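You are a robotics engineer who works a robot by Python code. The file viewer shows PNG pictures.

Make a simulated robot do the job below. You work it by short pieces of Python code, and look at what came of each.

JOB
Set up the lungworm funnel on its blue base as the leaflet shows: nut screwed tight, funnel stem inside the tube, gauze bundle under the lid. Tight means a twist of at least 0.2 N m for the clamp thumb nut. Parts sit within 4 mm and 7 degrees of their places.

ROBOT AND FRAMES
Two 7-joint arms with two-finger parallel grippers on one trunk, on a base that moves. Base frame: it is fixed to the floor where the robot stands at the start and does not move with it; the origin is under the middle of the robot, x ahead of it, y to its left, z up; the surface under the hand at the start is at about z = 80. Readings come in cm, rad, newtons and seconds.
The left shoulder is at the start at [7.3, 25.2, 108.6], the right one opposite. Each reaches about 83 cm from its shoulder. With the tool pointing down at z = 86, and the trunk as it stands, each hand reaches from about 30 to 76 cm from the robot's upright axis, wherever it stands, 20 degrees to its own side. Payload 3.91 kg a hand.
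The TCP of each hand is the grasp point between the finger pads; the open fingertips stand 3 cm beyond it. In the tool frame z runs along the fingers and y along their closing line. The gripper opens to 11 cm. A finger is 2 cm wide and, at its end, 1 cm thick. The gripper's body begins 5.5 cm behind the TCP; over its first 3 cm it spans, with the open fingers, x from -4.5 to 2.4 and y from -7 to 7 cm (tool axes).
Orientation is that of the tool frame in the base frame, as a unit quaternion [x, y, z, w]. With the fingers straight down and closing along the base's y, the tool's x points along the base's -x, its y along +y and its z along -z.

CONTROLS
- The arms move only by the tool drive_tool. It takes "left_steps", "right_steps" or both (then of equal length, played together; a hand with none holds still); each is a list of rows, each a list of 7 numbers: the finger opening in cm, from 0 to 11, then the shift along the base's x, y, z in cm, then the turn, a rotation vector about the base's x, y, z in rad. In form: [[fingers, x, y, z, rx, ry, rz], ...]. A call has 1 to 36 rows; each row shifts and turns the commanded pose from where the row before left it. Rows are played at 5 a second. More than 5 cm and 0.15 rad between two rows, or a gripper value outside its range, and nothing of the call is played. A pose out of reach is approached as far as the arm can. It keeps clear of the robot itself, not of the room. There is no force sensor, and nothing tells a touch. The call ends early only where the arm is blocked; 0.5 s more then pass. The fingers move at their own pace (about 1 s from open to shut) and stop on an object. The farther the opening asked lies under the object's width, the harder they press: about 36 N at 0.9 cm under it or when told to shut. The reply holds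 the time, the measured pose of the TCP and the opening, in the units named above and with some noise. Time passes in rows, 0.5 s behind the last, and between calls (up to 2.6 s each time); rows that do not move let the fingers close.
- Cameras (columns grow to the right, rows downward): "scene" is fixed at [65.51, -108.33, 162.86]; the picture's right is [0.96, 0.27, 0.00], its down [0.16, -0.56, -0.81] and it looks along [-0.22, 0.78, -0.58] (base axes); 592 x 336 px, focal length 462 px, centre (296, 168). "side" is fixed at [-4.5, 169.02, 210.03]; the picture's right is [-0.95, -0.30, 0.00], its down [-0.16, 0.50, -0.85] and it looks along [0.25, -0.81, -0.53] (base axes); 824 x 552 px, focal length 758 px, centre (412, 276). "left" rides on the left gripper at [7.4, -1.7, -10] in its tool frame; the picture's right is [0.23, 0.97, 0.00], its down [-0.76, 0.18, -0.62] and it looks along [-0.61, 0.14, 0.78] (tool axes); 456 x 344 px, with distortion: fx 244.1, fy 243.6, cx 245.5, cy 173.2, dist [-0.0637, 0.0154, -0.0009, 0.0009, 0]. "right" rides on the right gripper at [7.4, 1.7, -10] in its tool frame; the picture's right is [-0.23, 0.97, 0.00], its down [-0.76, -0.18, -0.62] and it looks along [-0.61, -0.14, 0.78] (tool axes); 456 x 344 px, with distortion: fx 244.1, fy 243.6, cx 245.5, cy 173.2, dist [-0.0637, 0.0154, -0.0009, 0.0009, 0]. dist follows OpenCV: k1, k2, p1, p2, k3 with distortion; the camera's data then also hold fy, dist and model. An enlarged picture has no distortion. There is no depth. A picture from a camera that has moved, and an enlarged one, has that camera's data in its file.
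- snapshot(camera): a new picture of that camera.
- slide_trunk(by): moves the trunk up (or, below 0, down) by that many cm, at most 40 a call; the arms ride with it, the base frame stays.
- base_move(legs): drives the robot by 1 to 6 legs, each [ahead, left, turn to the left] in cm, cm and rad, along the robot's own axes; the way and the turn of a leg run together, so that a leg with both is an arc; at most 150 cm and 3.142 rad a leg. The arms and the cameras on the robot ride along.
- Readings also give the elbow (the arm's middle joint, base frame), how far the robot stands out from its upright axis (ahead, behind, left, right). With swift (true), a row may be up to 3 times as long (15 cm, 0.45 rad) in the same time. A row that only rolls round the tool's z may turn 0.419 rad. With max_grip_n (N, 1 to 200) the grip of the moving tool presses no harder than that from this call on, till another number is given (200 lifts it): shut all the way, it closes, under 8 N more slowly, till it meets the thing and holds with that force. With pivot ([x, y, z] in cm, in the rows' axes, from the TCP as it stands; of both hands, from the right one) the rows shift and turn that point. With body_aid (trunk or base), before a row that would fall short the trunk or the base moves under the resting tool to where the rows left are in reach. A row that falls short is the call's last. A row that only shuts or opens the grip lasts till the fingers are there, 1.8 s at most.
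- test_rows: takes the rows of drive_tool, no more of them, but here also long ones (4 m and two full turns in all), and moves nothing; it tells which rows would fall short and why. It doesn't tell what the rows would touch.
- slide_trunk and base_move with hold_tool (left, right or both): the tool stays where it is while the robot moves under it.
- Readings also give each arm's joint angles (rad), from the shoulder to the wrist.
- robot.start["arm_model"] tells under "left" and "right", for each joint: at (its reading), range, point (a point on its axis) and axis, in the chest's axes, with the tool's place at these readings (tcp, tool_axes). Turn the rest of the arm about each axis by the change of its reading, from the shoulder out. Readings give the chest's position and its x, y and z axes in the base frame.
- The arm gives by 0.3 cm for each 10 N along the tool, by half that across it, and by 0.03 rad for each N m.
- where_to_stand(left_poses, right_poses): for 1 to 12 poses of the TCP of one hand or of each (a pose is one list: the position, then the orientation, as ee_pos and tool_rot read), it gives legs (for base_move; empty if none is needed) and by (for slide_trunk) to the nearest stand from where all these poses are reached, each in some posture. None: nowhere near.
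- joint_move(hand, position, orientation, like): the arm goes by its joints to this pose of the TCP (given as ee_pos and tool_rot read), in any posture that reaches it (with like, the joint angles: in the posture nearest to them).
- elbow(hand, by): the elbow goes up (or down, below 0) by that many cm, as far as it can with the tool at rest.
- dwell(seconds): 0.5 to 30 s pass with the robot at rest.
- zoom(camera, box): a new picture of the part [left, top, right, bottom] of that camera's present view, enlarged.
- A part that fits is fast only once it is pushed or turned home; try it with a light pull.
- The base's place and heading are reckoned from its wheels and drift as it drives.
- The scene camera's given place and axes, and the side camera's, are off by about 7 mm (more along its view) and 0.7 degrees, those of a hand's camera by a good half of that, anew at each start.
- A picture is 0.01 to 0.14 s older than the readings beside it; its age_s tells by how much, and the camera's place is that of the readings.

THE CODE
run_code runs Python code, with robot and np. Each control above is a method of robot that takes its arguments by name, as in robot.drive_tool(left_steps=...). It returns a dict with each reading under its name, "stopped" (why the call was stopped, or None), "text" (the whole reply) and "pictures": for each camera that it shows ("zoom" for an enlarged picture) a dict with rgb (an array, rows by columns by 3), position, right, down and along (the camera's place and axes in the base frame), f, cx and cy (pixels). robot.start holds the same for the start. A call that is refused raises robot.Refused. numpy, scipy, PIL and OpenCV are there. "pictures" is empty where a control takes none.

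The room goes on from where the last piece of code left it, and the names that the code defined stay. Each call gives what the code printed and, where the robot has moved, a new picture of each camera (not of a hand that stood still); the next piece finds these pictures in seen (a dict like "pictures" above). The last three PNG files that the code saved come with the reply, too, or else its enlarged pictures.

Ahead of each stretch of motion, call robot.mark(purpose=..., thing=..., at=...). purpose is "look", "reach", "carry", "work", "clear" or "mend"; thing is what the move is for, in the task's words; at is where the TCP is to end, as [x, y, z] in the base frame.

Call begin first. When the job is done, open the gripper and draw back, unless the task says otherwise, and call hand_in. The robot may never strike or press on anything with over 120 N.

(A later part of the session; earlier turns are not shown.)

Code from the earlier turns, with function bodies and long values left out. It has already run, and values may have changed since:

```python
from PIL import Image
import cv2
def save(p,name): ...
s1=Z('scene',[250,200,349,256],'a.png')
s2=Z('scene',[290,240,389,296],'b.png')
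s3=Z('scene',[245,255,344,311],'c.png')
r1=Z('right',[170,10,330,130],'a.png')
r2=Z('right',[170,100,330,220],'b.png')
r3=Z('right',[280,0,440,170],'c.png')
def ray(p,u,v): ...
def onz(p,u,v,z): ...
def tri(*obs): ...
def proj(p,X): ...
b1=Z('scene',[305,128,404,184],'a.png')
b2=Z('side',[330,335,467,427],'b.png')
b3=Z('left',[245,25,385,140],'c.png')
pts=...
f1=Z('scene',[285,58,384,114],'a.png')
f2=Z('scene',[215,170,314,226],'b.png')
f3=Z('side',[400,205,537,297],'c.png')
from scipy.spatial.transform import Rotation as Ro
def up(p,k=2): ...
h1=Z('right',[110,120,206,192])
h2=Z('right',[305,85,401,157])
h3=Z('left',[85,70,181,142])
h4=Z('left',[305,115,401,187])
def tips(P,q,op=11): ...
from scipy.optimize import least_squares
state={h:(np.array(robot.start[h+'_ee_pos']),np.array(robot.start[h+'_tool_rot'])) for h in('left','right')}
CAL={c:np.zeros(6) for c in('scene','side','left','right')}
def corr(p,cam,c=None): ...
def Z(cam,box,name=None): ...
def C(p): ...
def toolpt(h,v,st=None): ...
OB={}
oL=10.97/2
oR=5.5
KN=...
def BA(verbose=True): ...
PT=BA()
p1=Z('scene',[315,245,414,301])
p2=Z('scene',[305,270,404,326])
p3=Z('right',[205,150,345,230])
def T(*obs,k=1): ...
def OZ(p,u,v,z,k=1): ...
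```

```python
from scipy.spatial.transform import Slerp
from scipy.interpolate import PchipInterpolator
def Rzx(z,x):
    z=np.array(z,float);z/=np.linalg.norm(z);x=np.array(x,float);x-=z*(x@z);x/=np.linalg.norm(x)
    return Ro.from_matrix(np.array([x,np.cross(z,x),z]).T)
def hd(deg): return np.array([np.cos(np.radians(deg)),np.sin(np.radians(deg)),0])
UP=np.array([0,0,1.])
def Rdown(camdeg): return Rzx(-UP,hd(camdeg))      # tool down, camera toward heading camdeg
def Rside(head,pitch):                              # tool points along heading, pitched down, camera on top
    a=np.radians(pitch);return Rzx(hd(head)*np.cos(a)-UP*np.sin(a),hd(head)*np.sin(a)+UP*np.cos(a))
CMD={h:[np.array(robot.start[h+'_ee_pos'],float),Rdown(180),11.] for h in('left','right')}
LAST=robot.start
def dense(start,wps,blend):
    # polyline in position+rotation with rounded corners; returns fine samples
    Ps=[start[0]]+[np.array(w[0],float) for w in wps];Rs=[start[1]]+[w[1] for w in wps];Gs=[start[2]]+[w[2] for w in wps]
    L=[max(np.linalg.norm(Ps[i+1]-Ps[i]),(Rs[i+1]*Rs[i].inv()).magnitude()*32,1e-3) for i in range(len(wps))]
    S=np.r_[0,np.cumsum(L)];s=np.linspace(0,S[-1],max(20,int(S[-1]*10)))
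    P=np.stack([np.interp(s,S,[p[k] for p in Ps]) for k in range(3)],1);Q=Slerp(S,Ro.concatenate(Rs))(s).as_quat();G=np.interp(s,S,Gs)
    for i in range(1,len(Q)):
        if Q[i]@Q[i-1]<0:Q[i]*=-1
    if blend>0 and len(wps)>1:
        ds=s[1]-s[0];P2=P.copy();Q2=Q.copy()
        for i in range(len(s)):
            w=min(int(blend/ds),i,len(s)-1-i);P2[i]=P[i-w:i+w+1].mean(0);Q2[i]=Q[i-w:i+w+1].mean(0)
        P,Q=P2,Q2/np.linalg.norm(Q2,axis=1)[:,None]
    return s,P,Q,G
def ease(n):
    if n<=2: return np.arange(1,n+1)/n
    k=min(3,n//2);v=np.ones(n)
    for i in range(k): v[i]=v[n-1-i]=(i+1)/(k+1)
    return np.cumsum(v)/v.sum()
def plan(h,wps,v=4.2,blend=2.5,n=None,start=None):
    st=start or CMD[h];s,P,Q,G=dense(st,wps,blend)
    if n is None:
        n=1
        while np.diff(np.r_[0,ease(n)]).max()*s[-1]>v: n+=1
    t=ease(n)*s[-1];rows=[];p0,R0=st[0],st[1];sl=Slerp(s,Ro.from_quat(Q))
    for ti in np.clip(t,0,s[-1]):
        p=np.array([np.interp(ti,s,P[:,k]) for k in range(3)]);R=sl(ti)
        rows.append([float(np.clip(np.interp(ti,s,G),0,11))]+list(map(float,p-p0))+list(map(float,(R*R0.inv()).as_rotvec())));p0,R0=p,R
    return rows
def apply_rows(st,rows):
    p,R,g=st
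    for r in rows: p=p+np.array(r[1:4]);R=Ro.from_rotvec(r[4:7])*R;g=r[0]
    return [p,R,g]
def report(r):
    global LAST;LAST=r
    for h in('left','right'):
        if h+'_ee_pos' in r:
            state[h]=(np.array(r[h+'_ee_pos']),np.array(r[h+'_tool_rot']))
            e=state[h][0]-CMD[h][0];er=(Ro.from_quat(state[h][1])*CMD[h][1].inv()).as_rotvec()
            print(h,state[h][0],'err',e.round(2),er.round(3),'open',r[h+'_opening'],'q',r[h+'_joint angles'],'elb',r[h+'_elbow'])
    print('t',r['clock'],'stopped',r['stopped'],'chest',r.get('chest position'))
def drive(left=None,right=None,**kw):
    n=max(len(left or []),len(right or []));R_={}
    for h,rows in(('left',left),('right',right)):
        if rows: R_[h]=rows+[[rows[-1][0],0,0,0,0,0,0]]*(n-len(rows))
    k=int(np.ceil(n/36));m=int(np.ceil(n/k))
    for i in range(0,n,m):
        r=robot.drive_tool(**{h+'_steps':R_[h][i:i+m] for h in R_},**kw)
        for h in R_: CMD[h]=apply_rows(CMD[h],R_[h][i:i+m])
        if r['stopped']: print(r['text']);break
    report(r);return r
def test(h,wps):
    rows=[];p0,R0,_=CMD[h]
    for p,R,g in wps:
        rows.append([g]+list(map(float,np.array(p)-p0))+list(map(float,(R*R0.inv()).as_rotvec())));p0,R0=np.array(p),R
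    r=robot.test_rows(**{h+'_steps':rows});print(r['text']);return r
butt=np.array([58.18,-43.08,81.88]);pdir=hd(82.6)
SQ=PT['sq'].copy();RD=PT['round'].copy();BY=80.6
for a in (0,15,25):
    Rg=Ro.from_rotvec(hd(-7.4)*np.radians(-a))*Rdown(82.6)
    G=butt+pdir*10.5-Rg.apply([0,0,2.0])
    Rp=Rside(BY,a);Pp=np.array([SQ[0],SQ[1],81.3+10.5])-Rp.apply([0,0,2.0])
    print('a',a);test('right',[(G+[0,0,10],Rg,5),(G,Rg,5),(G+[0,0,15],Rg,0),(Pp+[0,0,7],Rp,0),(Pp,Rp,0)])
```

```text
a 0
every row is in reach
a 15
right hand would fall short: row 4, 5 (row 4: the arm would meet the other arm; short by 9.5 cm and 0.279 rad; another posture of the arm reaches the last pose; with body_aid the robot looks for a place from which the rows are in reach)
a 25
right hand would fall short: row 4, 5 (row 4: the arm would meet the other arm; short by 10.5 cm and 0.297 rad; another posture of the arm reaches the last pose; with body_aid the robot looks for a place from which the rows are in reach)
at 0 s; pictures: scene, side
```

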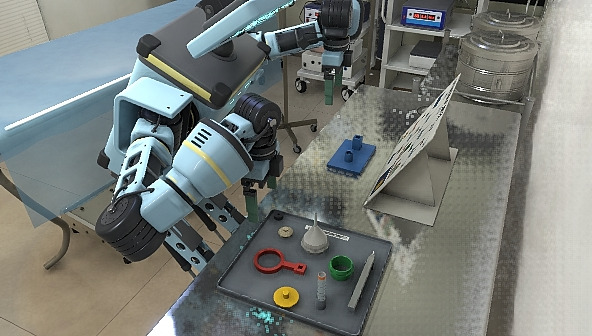

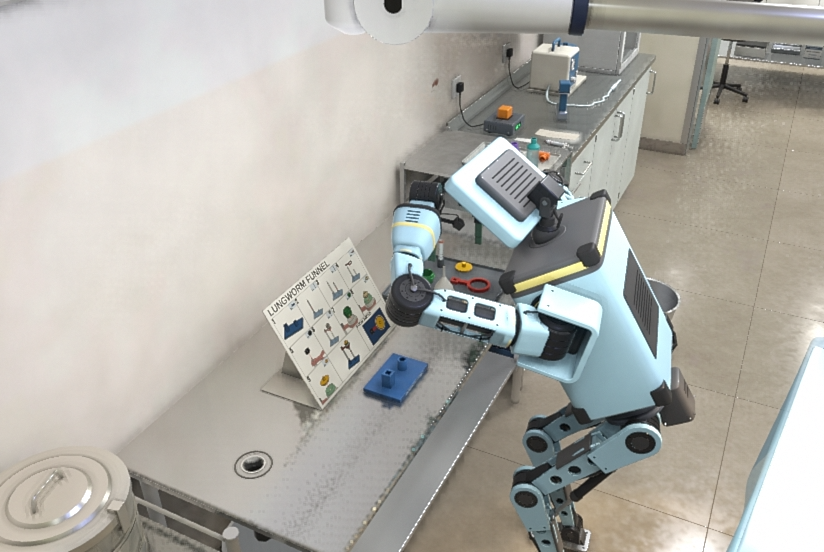

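```python
AM=robot.start['arm_model']
def chest(r=None):
    r=r or LAST
    M=np.array(r['chest axes']).T;return np.array(r['chest position']),M
def fk(h,q,ch=None):
    m=AM[h];pts_=[np.array(p,float) for p in m['point']]+[np.array(m['tcp'],float)]
    Rm=np.eye(3);t=np.zeros(3);out=[]
    for i in range(7):
        out.append(Rm@pts_[i]+t)
        a=np.array(m['axis'][i],float);a/=np.linalg.norm(a)
        Ri=cv2.Rodrigues(a*(q[i]-m['at'][i]))[0]
        t=t+Rm@(pts_[i]-Ri@pts_[i]);Rm=Rm@Ri
    out.append(Rm@pts_[7]+t)
    cp,cM=ch or chest()
    return np.array(out)@cM.T+cp,Ro.from_matrix(cM@Rm@np.array(m['tool_axes']).T)
def ik(h,P,R,q0,ch=None,w=0.02):
    rg=np.array(AM[h]['range']);q0=np.clip(q0,rg[:,0]+1e-3,rg[:,1]-1e-3)
    def f(q):
        X,Rq=fk(h,q,ch);return np.r_[X[-1]-P,30*(Rq*R.inv()).as_rotvec(),w*(q-q0)]
    s=least_squares(f,q0,bounds=(rg[:,0],rg[:,1]));return s.x,np.linalg.norm(s.fun[:6])
def ikpath(h,wps,q=None,start=None,ch=None):
    q=np.array(LAST[h+'_joint angles']) if q is None else q;st=start or CMD[h]
    for w_ in wps:
        rows=plan(h,[w_],v=8,start=st);emax=0
        for r in rows:
            st=apply_rows(st,[r]);q,e=ik(h,st[0],st[1],q,ch);emax=max(emax,e)
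        X,_=fk(h,q,ch);print(h,np.round(w_[0],1),'err',round(emax,2),'q',q.round(2),'elb',X[3].round(0),'wr',X[5].round(0))
    return q,st
a=25
Rg=Ro.from_rotvec(hd(-7.4)*np.radians(-a))*Rdown(82.6);G=butt+pdir*8-Rg.apply([0,0,2.2])
Rp=Rside(BY,a);Pp=np.array([SQ[0],SQ[1],81.3+8])-Rp.apply([0,0,2.2])
A=np.array
ikpath('right',[(G+[0,0,10],Rg,5),(G,Rg,5),(G+[0,0,15],Rg,0),(Pp+[0,0,7],Rp,0),(Pp,Rp,0),(Pp+[-1,-15,12],Rp,0),
  (A([51.6,-42.8,100]),Rdown(180),3),(A([51.6,-42.8,91]),Rdown(180),3),(A([46.8,14.1,97]),Rdown(260),3),(A([46.8,14.1,92]),Rdown(260),3),
  (A([42,-34,95]),Rdown(176),3),(A([42,-34,83.5]),Rdown(176),3),(A([47.6,19,104]),Rdown(260),3),(A([47.6,19,100.5]),Rdown(260),3),(A([46.8,14.1,110]),Rdown(230),3)])
ikpath('left',[(A([33.8,-17.9,92]),Rdown(180),4),(A([33.8,-17.9,83.6]),Rdown(180),4),(A([38,0,100]),Rdown(180),4),(A([40,38,102]),Rdown(150),4),(A([48.1,22,104]),Rdown(180),4),(A([46.8,14.1,113]),Rdown(180),4)])
# leaflet corners
lf=robot.start['pictures'];sc=dict(lf['scene'],cam='scene');sd=dict(lf['side'],cam='side')
print(T((sc,460,74),(sd,263,311)),T((sc,363,206),(sd,397,325)),OZ(sd,322,410,80.1),OZ(sc,363,206,80.1),OZ(sc,433,225,80.1))
```

```text
right [ 59.3 -34.2  93.9] err 0.0 q [ 2.05  0.68 -1.4   1.39  1.18 -2.01  2.31] elb [ 35. -44. 107.] wr [ 60. -26. 111.]
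right [ 59.3 -34.2  83.9] err 0.0 q [ 1.89  0.67 -1.45  1.36  1.11 -1.84  2.35] elb [ 35. -43. 103.] wr [ 60. -26. 101.]
right [ 59.3 -34.2  98.9] err 0.0 q [ 2.22  0.67 -1.53  1.36  1.32 -2.01  2.31] elb [ 35. -44. 112.] wr [ 60. -26. 116.]
right [47.8 20.  97.2] err 0.0 q [ 1.43 -0.05 -0.9   1.68  0.98 -1.06  2.98] elb [ 34. -21.  89.] wr [ 45.   3. 105.]
right [47.8 20.  90.2] err 0.0 q [ 1.32 -0.02 -0.96  1.64  0.97 -0.94  2.87] elb [ 32. -22.  86.] wr [45.  3. 98.]
right [ 46.8   5.  102.2] err 0.0 q [ 1.4   0.27 -0.67  2.03  1.24 -1.25  3.  ] elb [ 34. -32.  89.] wr [ 44. -12. 110.]
right [ 51.6 -42.8 100. ] err 0.0 q [ 1.92  1.08 -1.    1.61  1.49 -1.98  0.49] elb [ 25. -53. 107.] wr [ 52. -43. 119.]
right [ 51.6 -42.8  91. ] err 0.0 q [ 1.75  1.13 -1.05  1.66  1.44 -1.77  0.48] elb [ 23. -54. 104.] wr [ 52. -43. 110.]
right [46.8 14.1 97. ] err 0.0 q [ 2.07 -0.23 -1.28  1.2   1.42 -1.84  0.01] elb [ 39. -15. 108.] wr [ 47.  14. 116.]
right [46.8 14.1 92. ] err 0.0 q [ 1.99 -0.21 -1.34  1.23  1.37 -1.77  0.02] elb [ 39. -15. 105.] wr [ 47.  14. 111.]
right [ 42 -34  95] err 0.0 q [ 1.77  1.2  -1.    2.14  1.61 -1.85  0.98] elb [ 21. -55. 105.] wr [ 42. -34. 114.]
right [ 42.  -34.   83.5] err 0.0 q [ 1.56  1.22 -1.14  2.13  1.37 -1.59  0.94] elb [ 20. -56. 102.] wr [ 42. -34. 103.]
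right [ 47.6  19.  104. ] err 0.44 q [ 2.45 -0.4  -1.57  0.83  1.9  -1.67 -0.15] elb [ 35.  -9. 119.] wr [ 47.  19. 123.]
right [ 47.6  19.  100.5] err 0.08 q [ 2.37 -0.4  -1.57  0.86  1.82 -1.65 -0.12] elb [ 36.  -9. 116.] wr [ 48.  19. 119.]
right [ 46.8  14.1 110. ] err 0.0 q [ 2.54 -0.26 -1.5   0.98  1.95 -1.76  0.42] elb [ 36. -14. 122.] wr [ 47.  14. 129.]
left [ 33.8 -17.9  92. ] err 0.0 q [ 2.11 -0.3  -1.51  1.52 -1.57  1.63 -1.33] elb [ 38.  13. 109.] wr [ 34. -18. 111.]
left [ 33.8 -17.9  83.6] err 0.0 q [ 1.99 -0.3  -1.66  1.5  -1.68  1.51 -1.34] elb [ 38.  13. 105.] wr [ 34. -18. 103.]
left [ 38   0 100] err 0.0 q [ 2.22  0.24 -1.36  1.95 -1.38  1.75 -1.4 ] elb [ 40.  30. 113.] wr [ 38.   0. 119.]
left [ 40  38 102] err 0.0 q [ 2.1   1.32 -1.16  2.1  -1.36  1.92 -2.85] elb [ 18.  57. 110.] wr [ 40.  38. 121.]
left [ 48.1  22.  104. ] err 0.0 q [ 2.2   0.78 -1.26  1.85 -1.39  1.92 -2.02] elb [ 33.  47. 112.] wr [ 48.  22. 123.]
left [ 46.8  14.1 113. ] err 0.0 q [ 2.39  0.53 -1.23  1.68 -1.24  2.01 -1.87] elb [ 36.  39. 118.] wr [ 47.  14. 132.]
(array([ 76.28,  32.65, 106.27]), [0.14, 0.14]) (array([54.91, -6.12, 80.33]), [0.08, 0.08]) [61.73 34.93 80.1 ] [54.8  -5.87 80.1 ] [74.05 -8.76 80.1 ]
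at 0 s; pictures: none, as the robot has not moved
```

```python
def circ(c,r,n=72,ax=UP):
    ax=A(ax,float);ax=ax/np.linalg.norm(ax);e1=np.cross(ax,[0.3,0.9,0.1]);e1/=np.linalg.norm(e1);e2=np.cross(ax,e1)
    t=np.linspace(0,2*np.pi,n+1);return A(c)+r*(np.outer(np.cos(t),e1)+np.outer(np.sin(t),e2))
def rect(c,yaw,wx,wy=None):
    wy=wy or wx;e1=hd(yaw);e2=hd(yaw+90);return A([A(c)+e1*wx/2*i+e2*wy/2*j for i,j in((1,1),(1,-1),(-1,-1),(-1,1),(1,1))])
def view(p,curves=(),k=2,crop=None,name=None,col=(255,0,255)):
    im=up(p,k)
    for X in curves:
        uv=(proj(C(p),X)+.5)*k-.5
        if len(uv)==1: cv2.drawMarker(im,tuple(int(round(t)) for t in uv[0]),col,cv2.MARKER_CROSS,9,1)
        else: cv2.polylines(im,[np.round(uv*16).astype(np.int32)],False,col,1,cv2.LINE_AA,4)
    if crop: im=im[crop[1]:crop[3],crop[0]:crop[2]]
    if name: Image.fromarray(im).save(name)
    return im
def bright(im,g=0.6): return (255*(im/255.)**g).astype(np.uint8)
def camnow(cam):
    # present full view of a camera, as a pinhole
    if cam in('scene','side'): return dict(robot.start['pictures'][cam],cam=cam)
    P,q=state[cam];R=Ro.from_quat(q);s=1 if cam=='right' else -1
    return dict(position=P+R.apply([7.4,1.7*s,-10]),right=R.apply([-.2264*s,.974,0]),down=R.apply([-.7625,-.1773*s,-.622]),along=R.apply([-.606,-.1408*s,.783]),f=244.1,cx=245.5,cy=173.2,cam=cam)
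SZ={'scene':(592,336),'side':(824,552),'left':(456,344),'right':(456,344)}
def ZX(cam,X,mag=6,name=None):
    u,v=proj(C(camnow(cam)),X)[0];W,H=SZ[cam]
    if cam in('left','right'):
        x,y=(u-245.5)/244.1,(v-173.2)/244.1;r2_=x*x+y*y;d=1-.0637*r2_+.0154*r2_**2;u,v=245.5+244.1*x*d,173.2+243.6*y*d
    w,h=W/mag,H/mag;l=np.clip(u-w/2,0,W-w);t=np.clip(v-h/2,0,H-h)
    return Z(cam,[l,t,l+w,t+h],name)
n1=ZX('scene',PT['nut']);n2=ZX('right',PT['nut'],4)
N=PT['nut']
cur=[circ(N,1.3),circ(N-[0,0,1.6],1.3),circ(N,.3)]
Image.fromarray(bright(view(n1,cur))).save('a.png');Image.fromarray(bright(view(n2,cur))).save('b.png')
print(PT['nut'])
```

```text
[ 33.82591082 -17.93764821  82.11687284]
at 0 s; pictures: a.png, b.png
```

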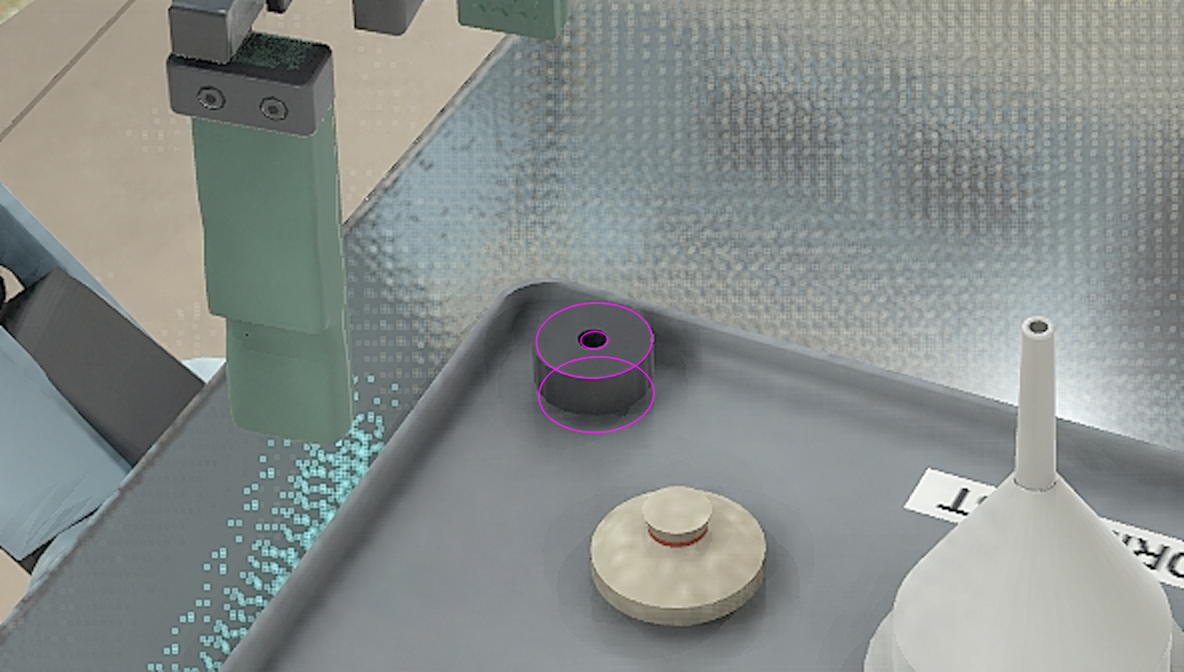

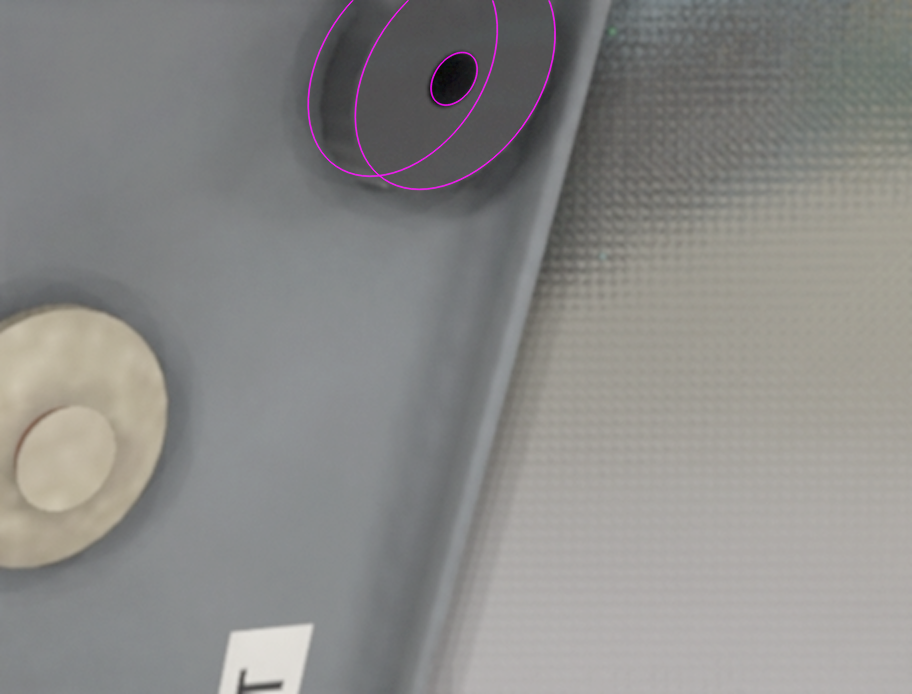

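```python
g1=ZX('scene',[41,-34,81.5]);g2=ZX('side',[41,-34,81.5]);g3=ZX('right',[43.5,-34,81.5],6)
view(g1,k=2,name='a.png');view(g2,k=3,crop=(700,550,1750,1150),name='b.png');view(g3,k=2,name='c.png')
print('label',T((n1,928,468),(n2,313,623),k=2),T((n1,904,505),(n2,231,631),k=2))
```

```text
label (array([ 41.74, -18.46,  80.62]), [0.02, 0.02]) (array([ 41.55, -19.84,  80.66]), [0.04, 0.04])
at 0 s; pictures: a.png, b.png, c.png
```

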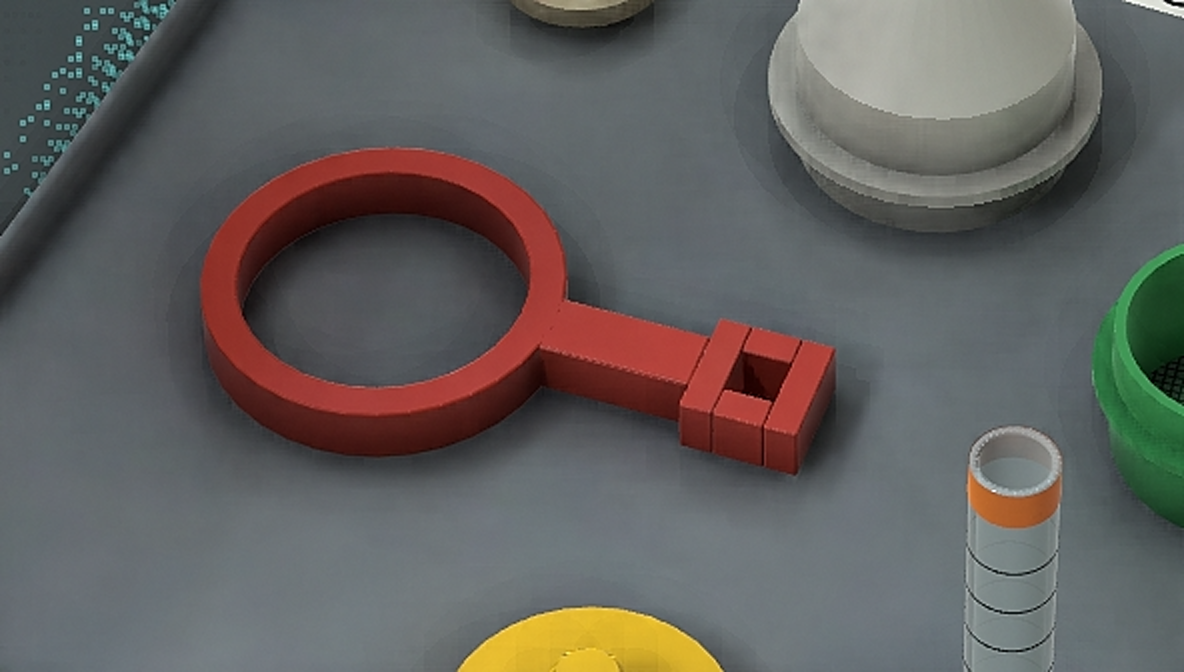

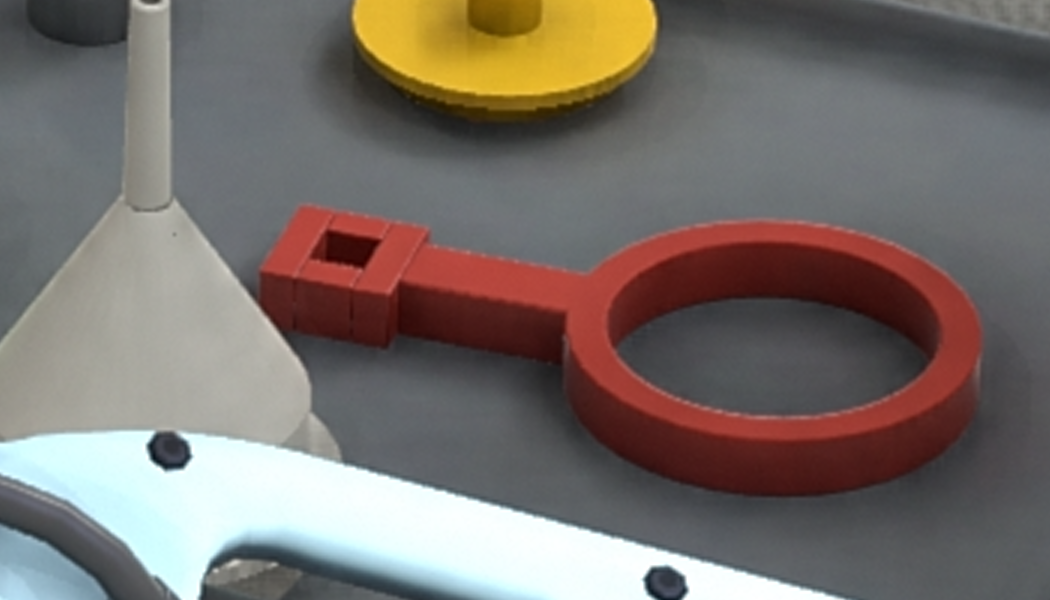

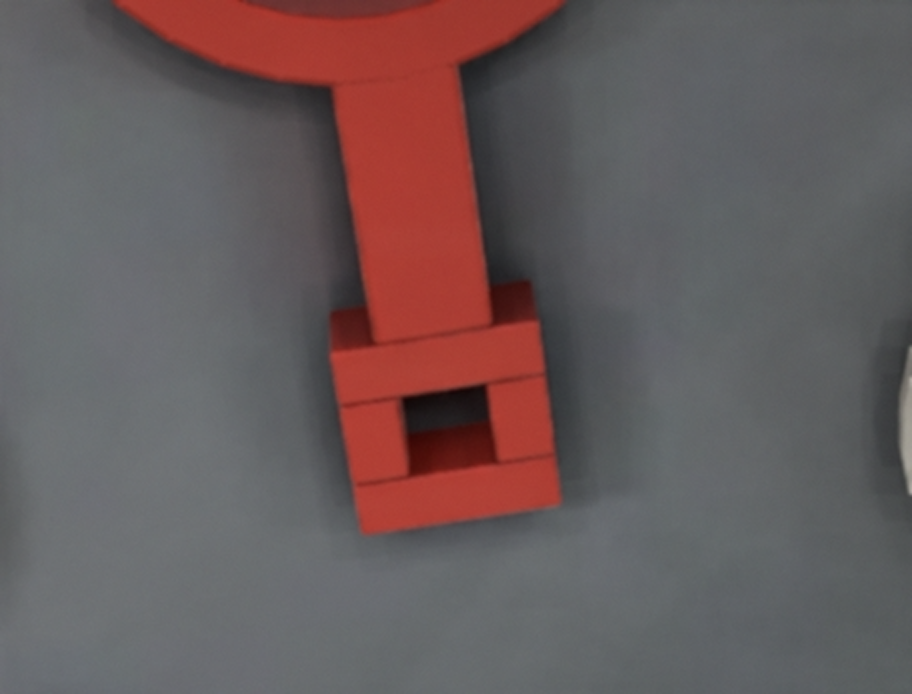

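```python
def o(p,u,v,k=2,off=(0,0),s=1.0): return (p,(u+off[0]+.5)/k-.5,(v+off[1]+.5)/k-.5,s)
of=(700,550)
OB.pop('ringsq');OB.pop('ringc')
OB['rb_xhi_ylo']=[o(g1,799,435),o(g2,299,205,3,of),o(g3,361,535)]
OB['rb_xhi_yhi']=[o(g1,837,348),o(g2,258,273,3,of),o(g3,563,505)]
OB['rb_xlo_ylo']=[o(g1,680,402),o(g2,431,227,3,of),o(g3,331,351)]
OB['rb_xlo_yhi']=[o(g1,720,318),o(g2,391,295,3,of),o(g3,540,321)]
OB['rb_bot']=[o(g1,681,445),o(g3,330,311)]
OB['rb_bot2']=[o(g2,389,348,3,of),o(g3,531,281)]
OB['barj_lo']=[o(g1,540,347),o(g3,332,85)]
OB['barj_hi']=[o(g1,566,299),o(g3,459,66)]
OB['lab1']=[o(n1,928,468),o(n2,313,623)]
OB['lab2']=[o(n1,904,505),o(n2,231,631)]
OB['nut']=[o(n1,593.5,339.5),o(n2,454,78)]
OB['pb1']=[o(p2,513,430),o(p3,125,424)];OB['pb2']=[o(p2,585,453),o(p3,133,458)];OB['ps1']=[o(p1,644,135),o(p3,715,381)]
PT=BA()
zt=PT['rb_xhi_ylo'][2]
print('hole',[OZ(g3,u,v,zt,2) for u,v in((402,397),(486,385),(497,463),(411,474))])
print('rim y+',[OZ(n2,u,v,81.4,2) for u,v in((585,20),(520,300),(425,650))],[OZ(n1,u,v,81.4,2) for u,v in((700,322),(900,380))])
print('rim x-',[OZ(n1,u,v,81.4,2) for u,v in((480,328),(380,452),(260,620))])
```

```text
kn scene [ 0.4 -2.2]
kn scene [-0.3 -0.6]
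kn scene [-0.1 -3.1]
kn scene [-0.4  1.6]
kn side [ 0.7 -1.4]
kn side [-0.4 -0.5]
kn left [-0.1 -4.1]
kn left [0.6 5.2]
kn left [ 1.3 -2.9]
kn left [-2.  3.]
kn right [ 2.7 -2.4]
kn right [2.2 1.9]
kn right [-1.8  0.8]
kn right [-2.5 -1.2]
c00 [40.64 10.03 81.33] [('scene', [-0.4, 0.6]), ('side', [1.7, -0.1]), ('left', [0.4, 2.0])]
c10 [51.35  8.43 81.37] [('scene', [-0.1, -0.4]), ('side', [-0.8, 0.0]), ('left', [-0.3, -0.8])]
c11 [54.11 25.01 81.38] [('scene', [-0.1, 0.1]), ('side', [-0.1, -0.1]), ('left', [0.1, -0.0])]
c01 [43.45 26.74 81.34] [('scene', [0.1, -0.4]), ('side', [-0.5, -0.0]), ('left', [-0.2, -0.8])]
round [46.82 14.1  84.36] [('scene', [0.8, -0.2]), ('side', [0.2, -0.0]), ('left', [-0.0, -0.5])]
sq [48.13 21.94 85.62] [('scene', [-0.0, -0.0]), ('side', [0.2, 0.1]), ('left', [-0.1, 0.2])]
nut [ 33.77 -17.62  81.85] [('scene', [-0.1, 0.1]), ('right', [0.1, 0.1])]
gauze [ 37.45 -23.06  82.41] [('scene', [-0.1, 0.1]), ('right', [0.2, 0.1])]
ftip [ 45.92 -25.48  91.41] [('scene', [0.1, 0.3]), ('right', [0.4, 1.1]), ('side', [0.9, 0.4])]
sieve [ 53.88 -32.23  83.4 ] [('scene', [-0.1, 0.1]), ('right', [0.1, 0.1])]
tube [ 51.58 -42.73  90.23] [('scene', [0.3, -0.1]), ('right', [-0.1, -0.0]), ('side', [0.3, 0.1])]
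lid [ 43.77 -43.11  82.63] [('scene', [-0.1, -0.2]), ('right', [-0.3, 0.9]), ('side', [0.3, 0.9])]
rb_xhi_ylo [ 45.7  -35.44  81.48] [('scene', [-0.5, 0.5]), ('side', [0.4, 0.0]), ('right', [0.4, 0.4])]
rb_xhi_yhi [ 45.84 -32.99  81.48] [('scene', [0.3, -0.1]), ('side', [0.0, -0.2]), ('right', [-0.1, -0.2])]
rb_xlo_ylo [ 43.23 -35.27  81.52] [('scene', [-0.5, 0.0]), ('side', [-0.0, 0.3]), ('right', [0.1, 0.3])]
rb_xlo_yhi [ 43.4  -32.85  81.52] [('scene', [0.6, -0.6]), ('side', [-0.7, -0.0]), ('right', [-0.5, -0.5])]
rb_bot [ 43.28 -35.27  80.34] [('scene', [0.3, -0.1]), ('right', [-0.1, -0.1])]
rb_bot2 [ 43.41 -32.87  80.41] [('side', [-0.7, -0.4]), ('right', [-0.0, -0.3])]
barj_lo [ 40.17 -34.58  81.49] [('scene', [0.4, -0.2]), ('right', [-0.2, -0.2])]
barj_hi [ 40.28 -33.18  81.48] [('scene', [0.6, -0.3]), ('right', [-0.2, -0.2])]
lab1 [ 41.74 -18.19  80.42] [('scene', [-0.1, 0.1]), ('right', [0.1, 0.1])]
lab2 [ 41.55 -19.59  80.47] [('scene', [-0.6, 0.5]), ('right', [0.5, 0.4])]
pb1 [ 57.52 -42.86  82.43] [('scene', [-0.1, 0.1]), ('right', [0.1, 0.1])]
pb2 [ 58.85 -43.01  82.44] [('scene', [-0.1, 0.1]), ('right', [0.1, 0.1])]
ps1 [ 59.57 -27.14  82.5 ] [('scene', [-0.2, 0.2]), ('right', [0.2, 0.2])]
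scene [ 0.01 -0.26  0.66] [ 0.98 -0.41  0.12]
side [ 0.25 -0.52  0.24] [ 0.22 -0.12  0.43]
left [-0.06  0.23  1.36] [-0.3  -0.1  -0.16]
right [-0.09  0.09 -0.38] [-0.05  0.45  0.23]
hole [array([ 44.01, -34.59,  81.48]), array([ 44.08, -33.6 ,  81.48]), array([ 45.11, -33.66,  81.48]), array([ 45.02, -34.69,  81.48])]
rim y+ [array([ 33.55, -15.7 ,  81.4 ]), array([ 37.02, -16.01,  81.4 ]), array([ 42.24, -16.71,  81.4 ])] [array([ 35.74, -15.87,  81.4 ]), array([ 40.65, -16.57,  81.4 ])]
rim x- [array([ 30.99, -17.44,  81.4 ]), array([ 30.24, -22.04,  81.4 ]), array([ 29.6 , -27.79,  81.4 ])]
at 0 s; pictures: none, as the robot has not moved
```

```python
def onplane(p,u,v,P0,n):
    o_,d=ray(C(p),u,v);return o_+d*((A(P0)-o_)@n)/(d@n)
def totool(h,X,st=None):
    P,q=(st or state)[h];return Ro.from_quat(q).inv().apply(A(X)-P)
for u,v in((339,177),(277,177),(200,90),(125,97),(456,318)):
    print('finger',totool('right',onplane(h2,u,v,toolpt('right',[1,0,0]),A([1.,0,0]))).round(2))
butt=(PT['pb1']+PT['pb2'])/2-[0,0,.66];pdir=PT['ps1']-PT['pb1'];print(butt,pdir,np.degrees(np.arctan2(pdir[1],pdir[0])));pdir=hd(82.57)
SQ=PT['sq'].copy();RD=PT['round'].copy()
def Rlow(head,pitch):   # tool points along heading, pitched down, camera on the near (low) side
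    a=np.radians(pitch);return Rzx(hd(head)*np.cos(a)-UP*np.sin(a),-hd(head)*np.sin(a)-UP*np.cos(a))
a=35
Rg=Rlow(82.57,90+a);G=butt+pdir*7-Rg.apply([0,0,2.2])
Rp=Rlow(BY,a);Pp=A([SQ[0],SQ[1],81.35+7])-Rp.apply([0,0,2.2])
print(G,Pp)
ikpath('right',[(A([55,-35,99]),Rlow(70,105),4),(G+[0,0,6],Rg,2.3),(G,Rg,2.3),(G+[0,0,5],Rg,0),(A([55,-28,103]),Rlow(82,90),0),(Pp+[0,-5,12],Rp,0),(Pp+[0,0,5],Rp,0),(Pp,Rp,0)])
NUT=A([33.75,-17.45,81.6])
wR=[(A([55,-35,99]),Rlow(70,105),4),(G+[0,0,6],Rg,2.3)]
wL=[(A([35,-14,100]),Rdown(245),5),(NUT+[0,0,8],Rdown(262.6),3.3)]
rr=plan('right',wR);rl=plan('left',wL,n=len(rr)+2);rr+=[[2.3,0,0,0,0,0,0]]*2
print(len(rr),np.abs(A(rl)[:,1:4]).max(),np.linalg.norm(A(rl)[:,4:],axis=1).max())
print(robot.test_rows(left_steps=rl,right_steps=rr)['text'])
```

```text
finger [1.   6.93 0.12]
finger [1.   6.39 0.37]
finger [1.   6.37 2.77]
finger [1.   5.53 3.01]
finger [ 1.    6.81 -2.52]
[ 58.18782881 -42.93143435  81.7775181 ] [ 2.04188482 15.71596277  0.06185344] 82.59735541159765
[ 59.25621078 -34.73893623  83.57965259] [47.83126975 20.15817884 89.61186816]
right [ 55 -35  99] err 0.0 q [ 2.19  0.83 -1.43  1.53  1.48 -2.   -0.55] elb [ 32. -48. 111.] wr [ 57. -30. 117.]
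right [ 59.3 -34.7  89.6] err 0.0 q [ 2.1   0.63 -1.67  1.37  1.18 -1.93 -0.76] elb [ 36. -42. 108.] wr [ 61. -24. 105.]
right [ 59.3 -34.7  83.6] err 0.0 q [ 2.01  0.61 -1.71  1.33  1.14 -1.83 -0.72] elb [ 36. -42. 105.] wr [ 61. -24.  99.]
right [ 59.3 -34.7  88.6] err 0.0 q [ 2.09  0.62 -1.68  1.36  1.18 -1.91 -0.75] elb [ 36. -42. 108.] wr [ 61. -24. 104.]
right [ 55 -28 103] err 0.0 q [ 2.21  0.79 -1.32  1.57  1.65 -1.89 -0.63] elb [ 33. -47. 112.] wr [ 55. -28. 122.]
right [ 47.8  15.2 101.6] err 0.0 q [ 1.9   0.2  -1.22  1.75  1.33 -0.95  0.1 ] elb [ 40. -29. 103.] wr [ 45.  -0. 113.]
right [47.8 20.2 94.6] err 0.0 q [ 1.8   0.08 -1.32  1.62  1.2  -0.85  0.08] elb [ 39. -25.  99.] wr [ 45.   5. 106.]
right [47.8 20.2 89.6] err 0.0 q [ 1.72  0.08 -1.37  1.59  1.15 -0.78  0.05] elb [ 39. -25.  97.] wr [ 45.   5. 101.]
18 2.975626112190696 0.098606710294872
every row is in reach
at 0 s; pictures: scene, side
```

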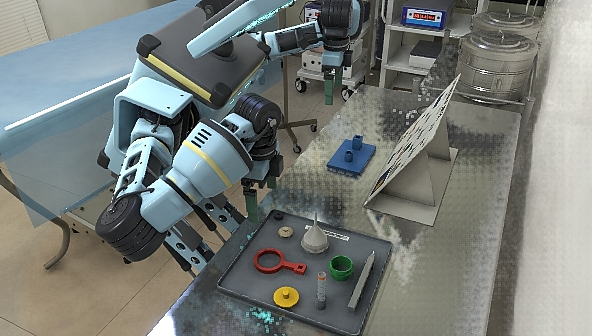

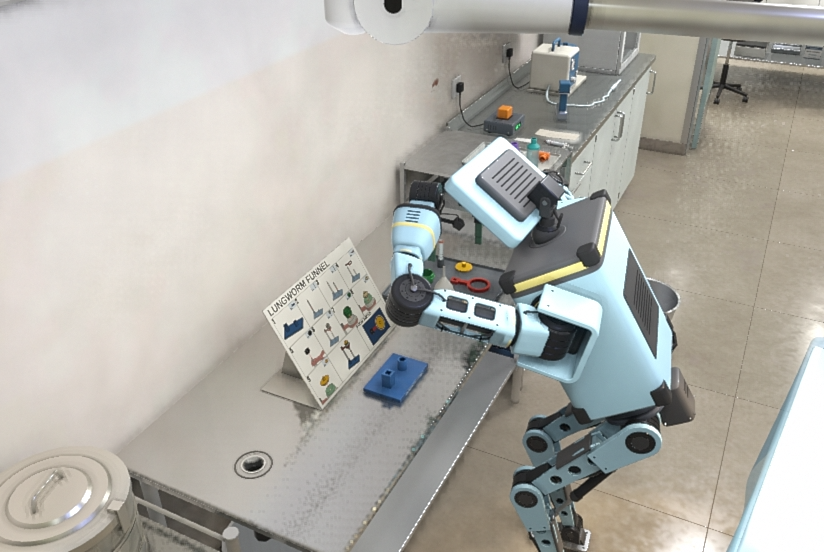

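```python
robot.mark(purpose='reach',thing='post (right hand) and clamp thumb nut (left hand)',at=G.round(1).tolist())
r=drive(left=rl,right=rr)
q1=ZX('right',butt+pdir*4,2.5);q2=ZX('left',NUT,4)
def postcurves(b,R):  # b: butt centre, R: rotation whose z runs along the post
    out=[]
    def sq(z,w): return b+R.apply(A([[w/2*i,w/2*j,z] for i,j in((1,1),(1,-1),(-1,-1),(-1,1),(1,1))]))
    a_,b_=sq(0,1.32),sq(15.9,1.32);out+=[a_,b_]+[A([a_[i],b_[i]]) for i in range(4)]+[sq(17.05,.95)]
    return out
view(q1,postcurves(butt,Rzx(pdir,UP)),name='a.png')
Image.fromarray(bright(view(q2,[circ(NUT,1.3),circ(NUT,.3),circ(NUT-[0,0,1.2],1.3)]))).save('b.png')
```

```text
left [ 33.61 -17.31  89.49] err [-0.14  0.14 -0.11] [-0.001  0.002 -0.002] open 3.31 q [1.998, -0.281, -1.482, 1.553, -1.679, 1.688, 0.12] elb [38.38, 13.19, 105.33]
right [ 59.18 -34.76  89.79] err [-0.08 -0.02  0.21] [0.002 0.    0.004] open 2.35 q [2.255, 0.6, -1.909, 1.368, 1.347, -1.813, -0.721] elb [36.24, -41.68, 111.64]
t 5.1 stopped None chest [5.56, 0.11, 109.39]
at 5 s; pictures: scene, right, left, side, a.png, b.png
```

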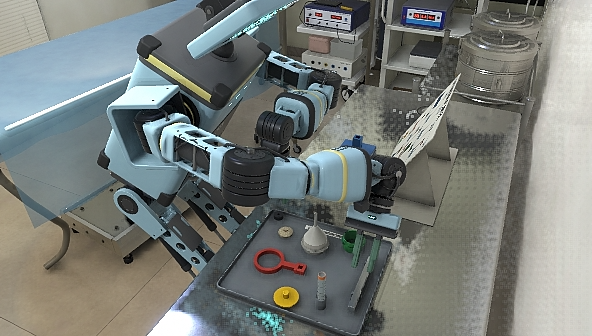

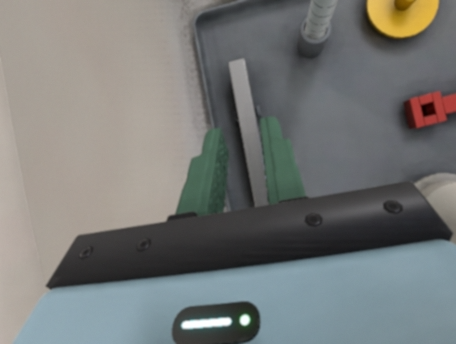

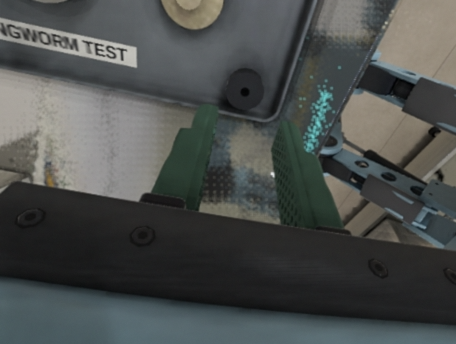

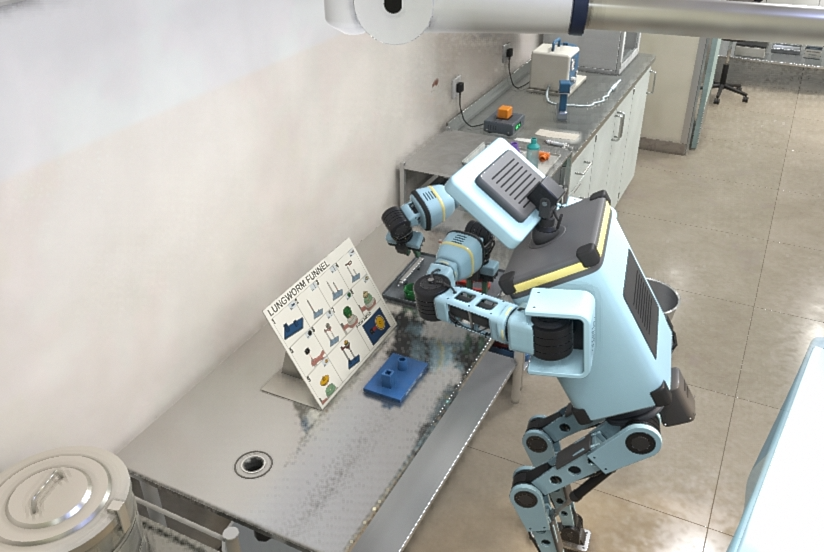

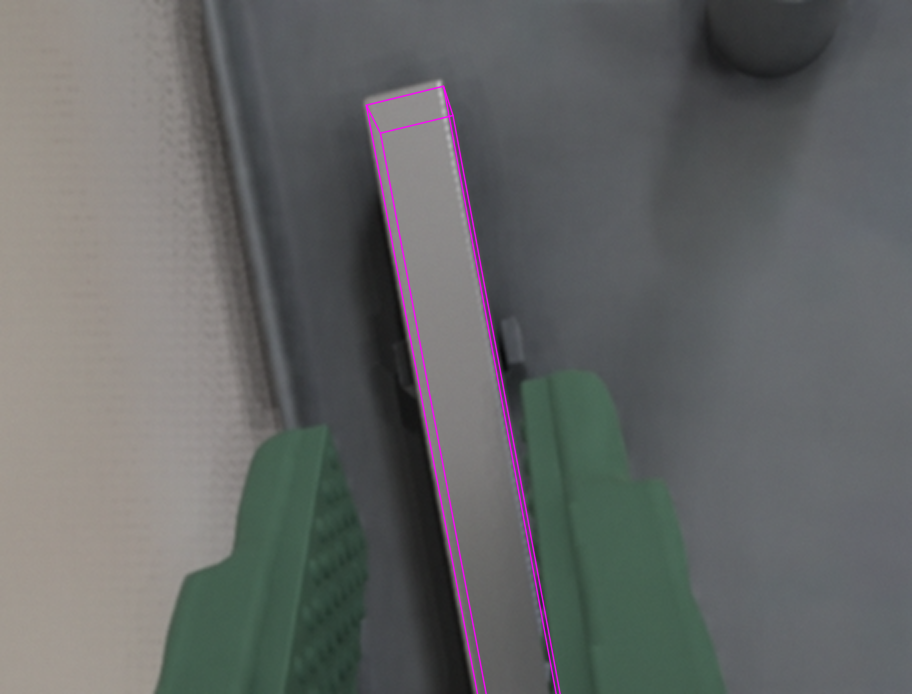

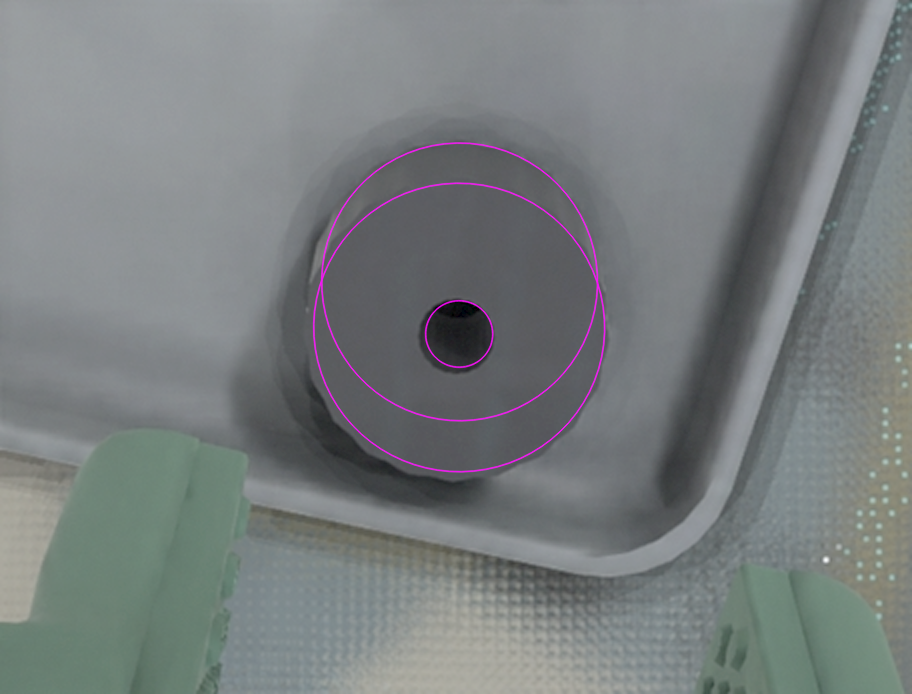

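```python
q3=ZX('right',[44.5,-34.1,81.5],5);q4=ZX('left',[41.6,-19,80.4],4);q5=ZX('right',butt+[0,0,.6],6)
view(q3,[[PT[k]] for k in PT if k.startswith('rb')],name='a.png')
view(q4,[[PT[k]] for k in('lab1','lab2','gauze')],name='b.png')
view(q5,[[PT[k]] for k in('pb1','pb2')],name='c.png')
print('rim inner top',[OZ(q2,u,v,81.4,2) for u,v in((800,190),(760,300),(715,430))],'outer',[OZ(q2,u,v,81.4,2) for u,v in((830,190),(790,300),(745,430))],'foot',[OZ(q2,u,v,80.4,2) for u,v in((750,190),(712,300),(675,430))])
```

```text
rim inner top [array([ 30.93, -18.92,  81.4 ]), array([ 31.09, -17.95,  81.4 ]), array([ 31.27, -16.71,  81.4 ])] outer [array([ 30.67, -18.94,  81.4 ]), array([ 30.82, -17.97,  81.4 ]), array([ 30.99, -16.74,  81.4 ])] foot [array([ 31.19, -18.59,  80.4 ]), array([ 31.36, -17.57,  80.4 ]), array([ 31.49, -16.27,  80.4 ])]
at 5 s; pictures: a.png, b.png, c.png
```

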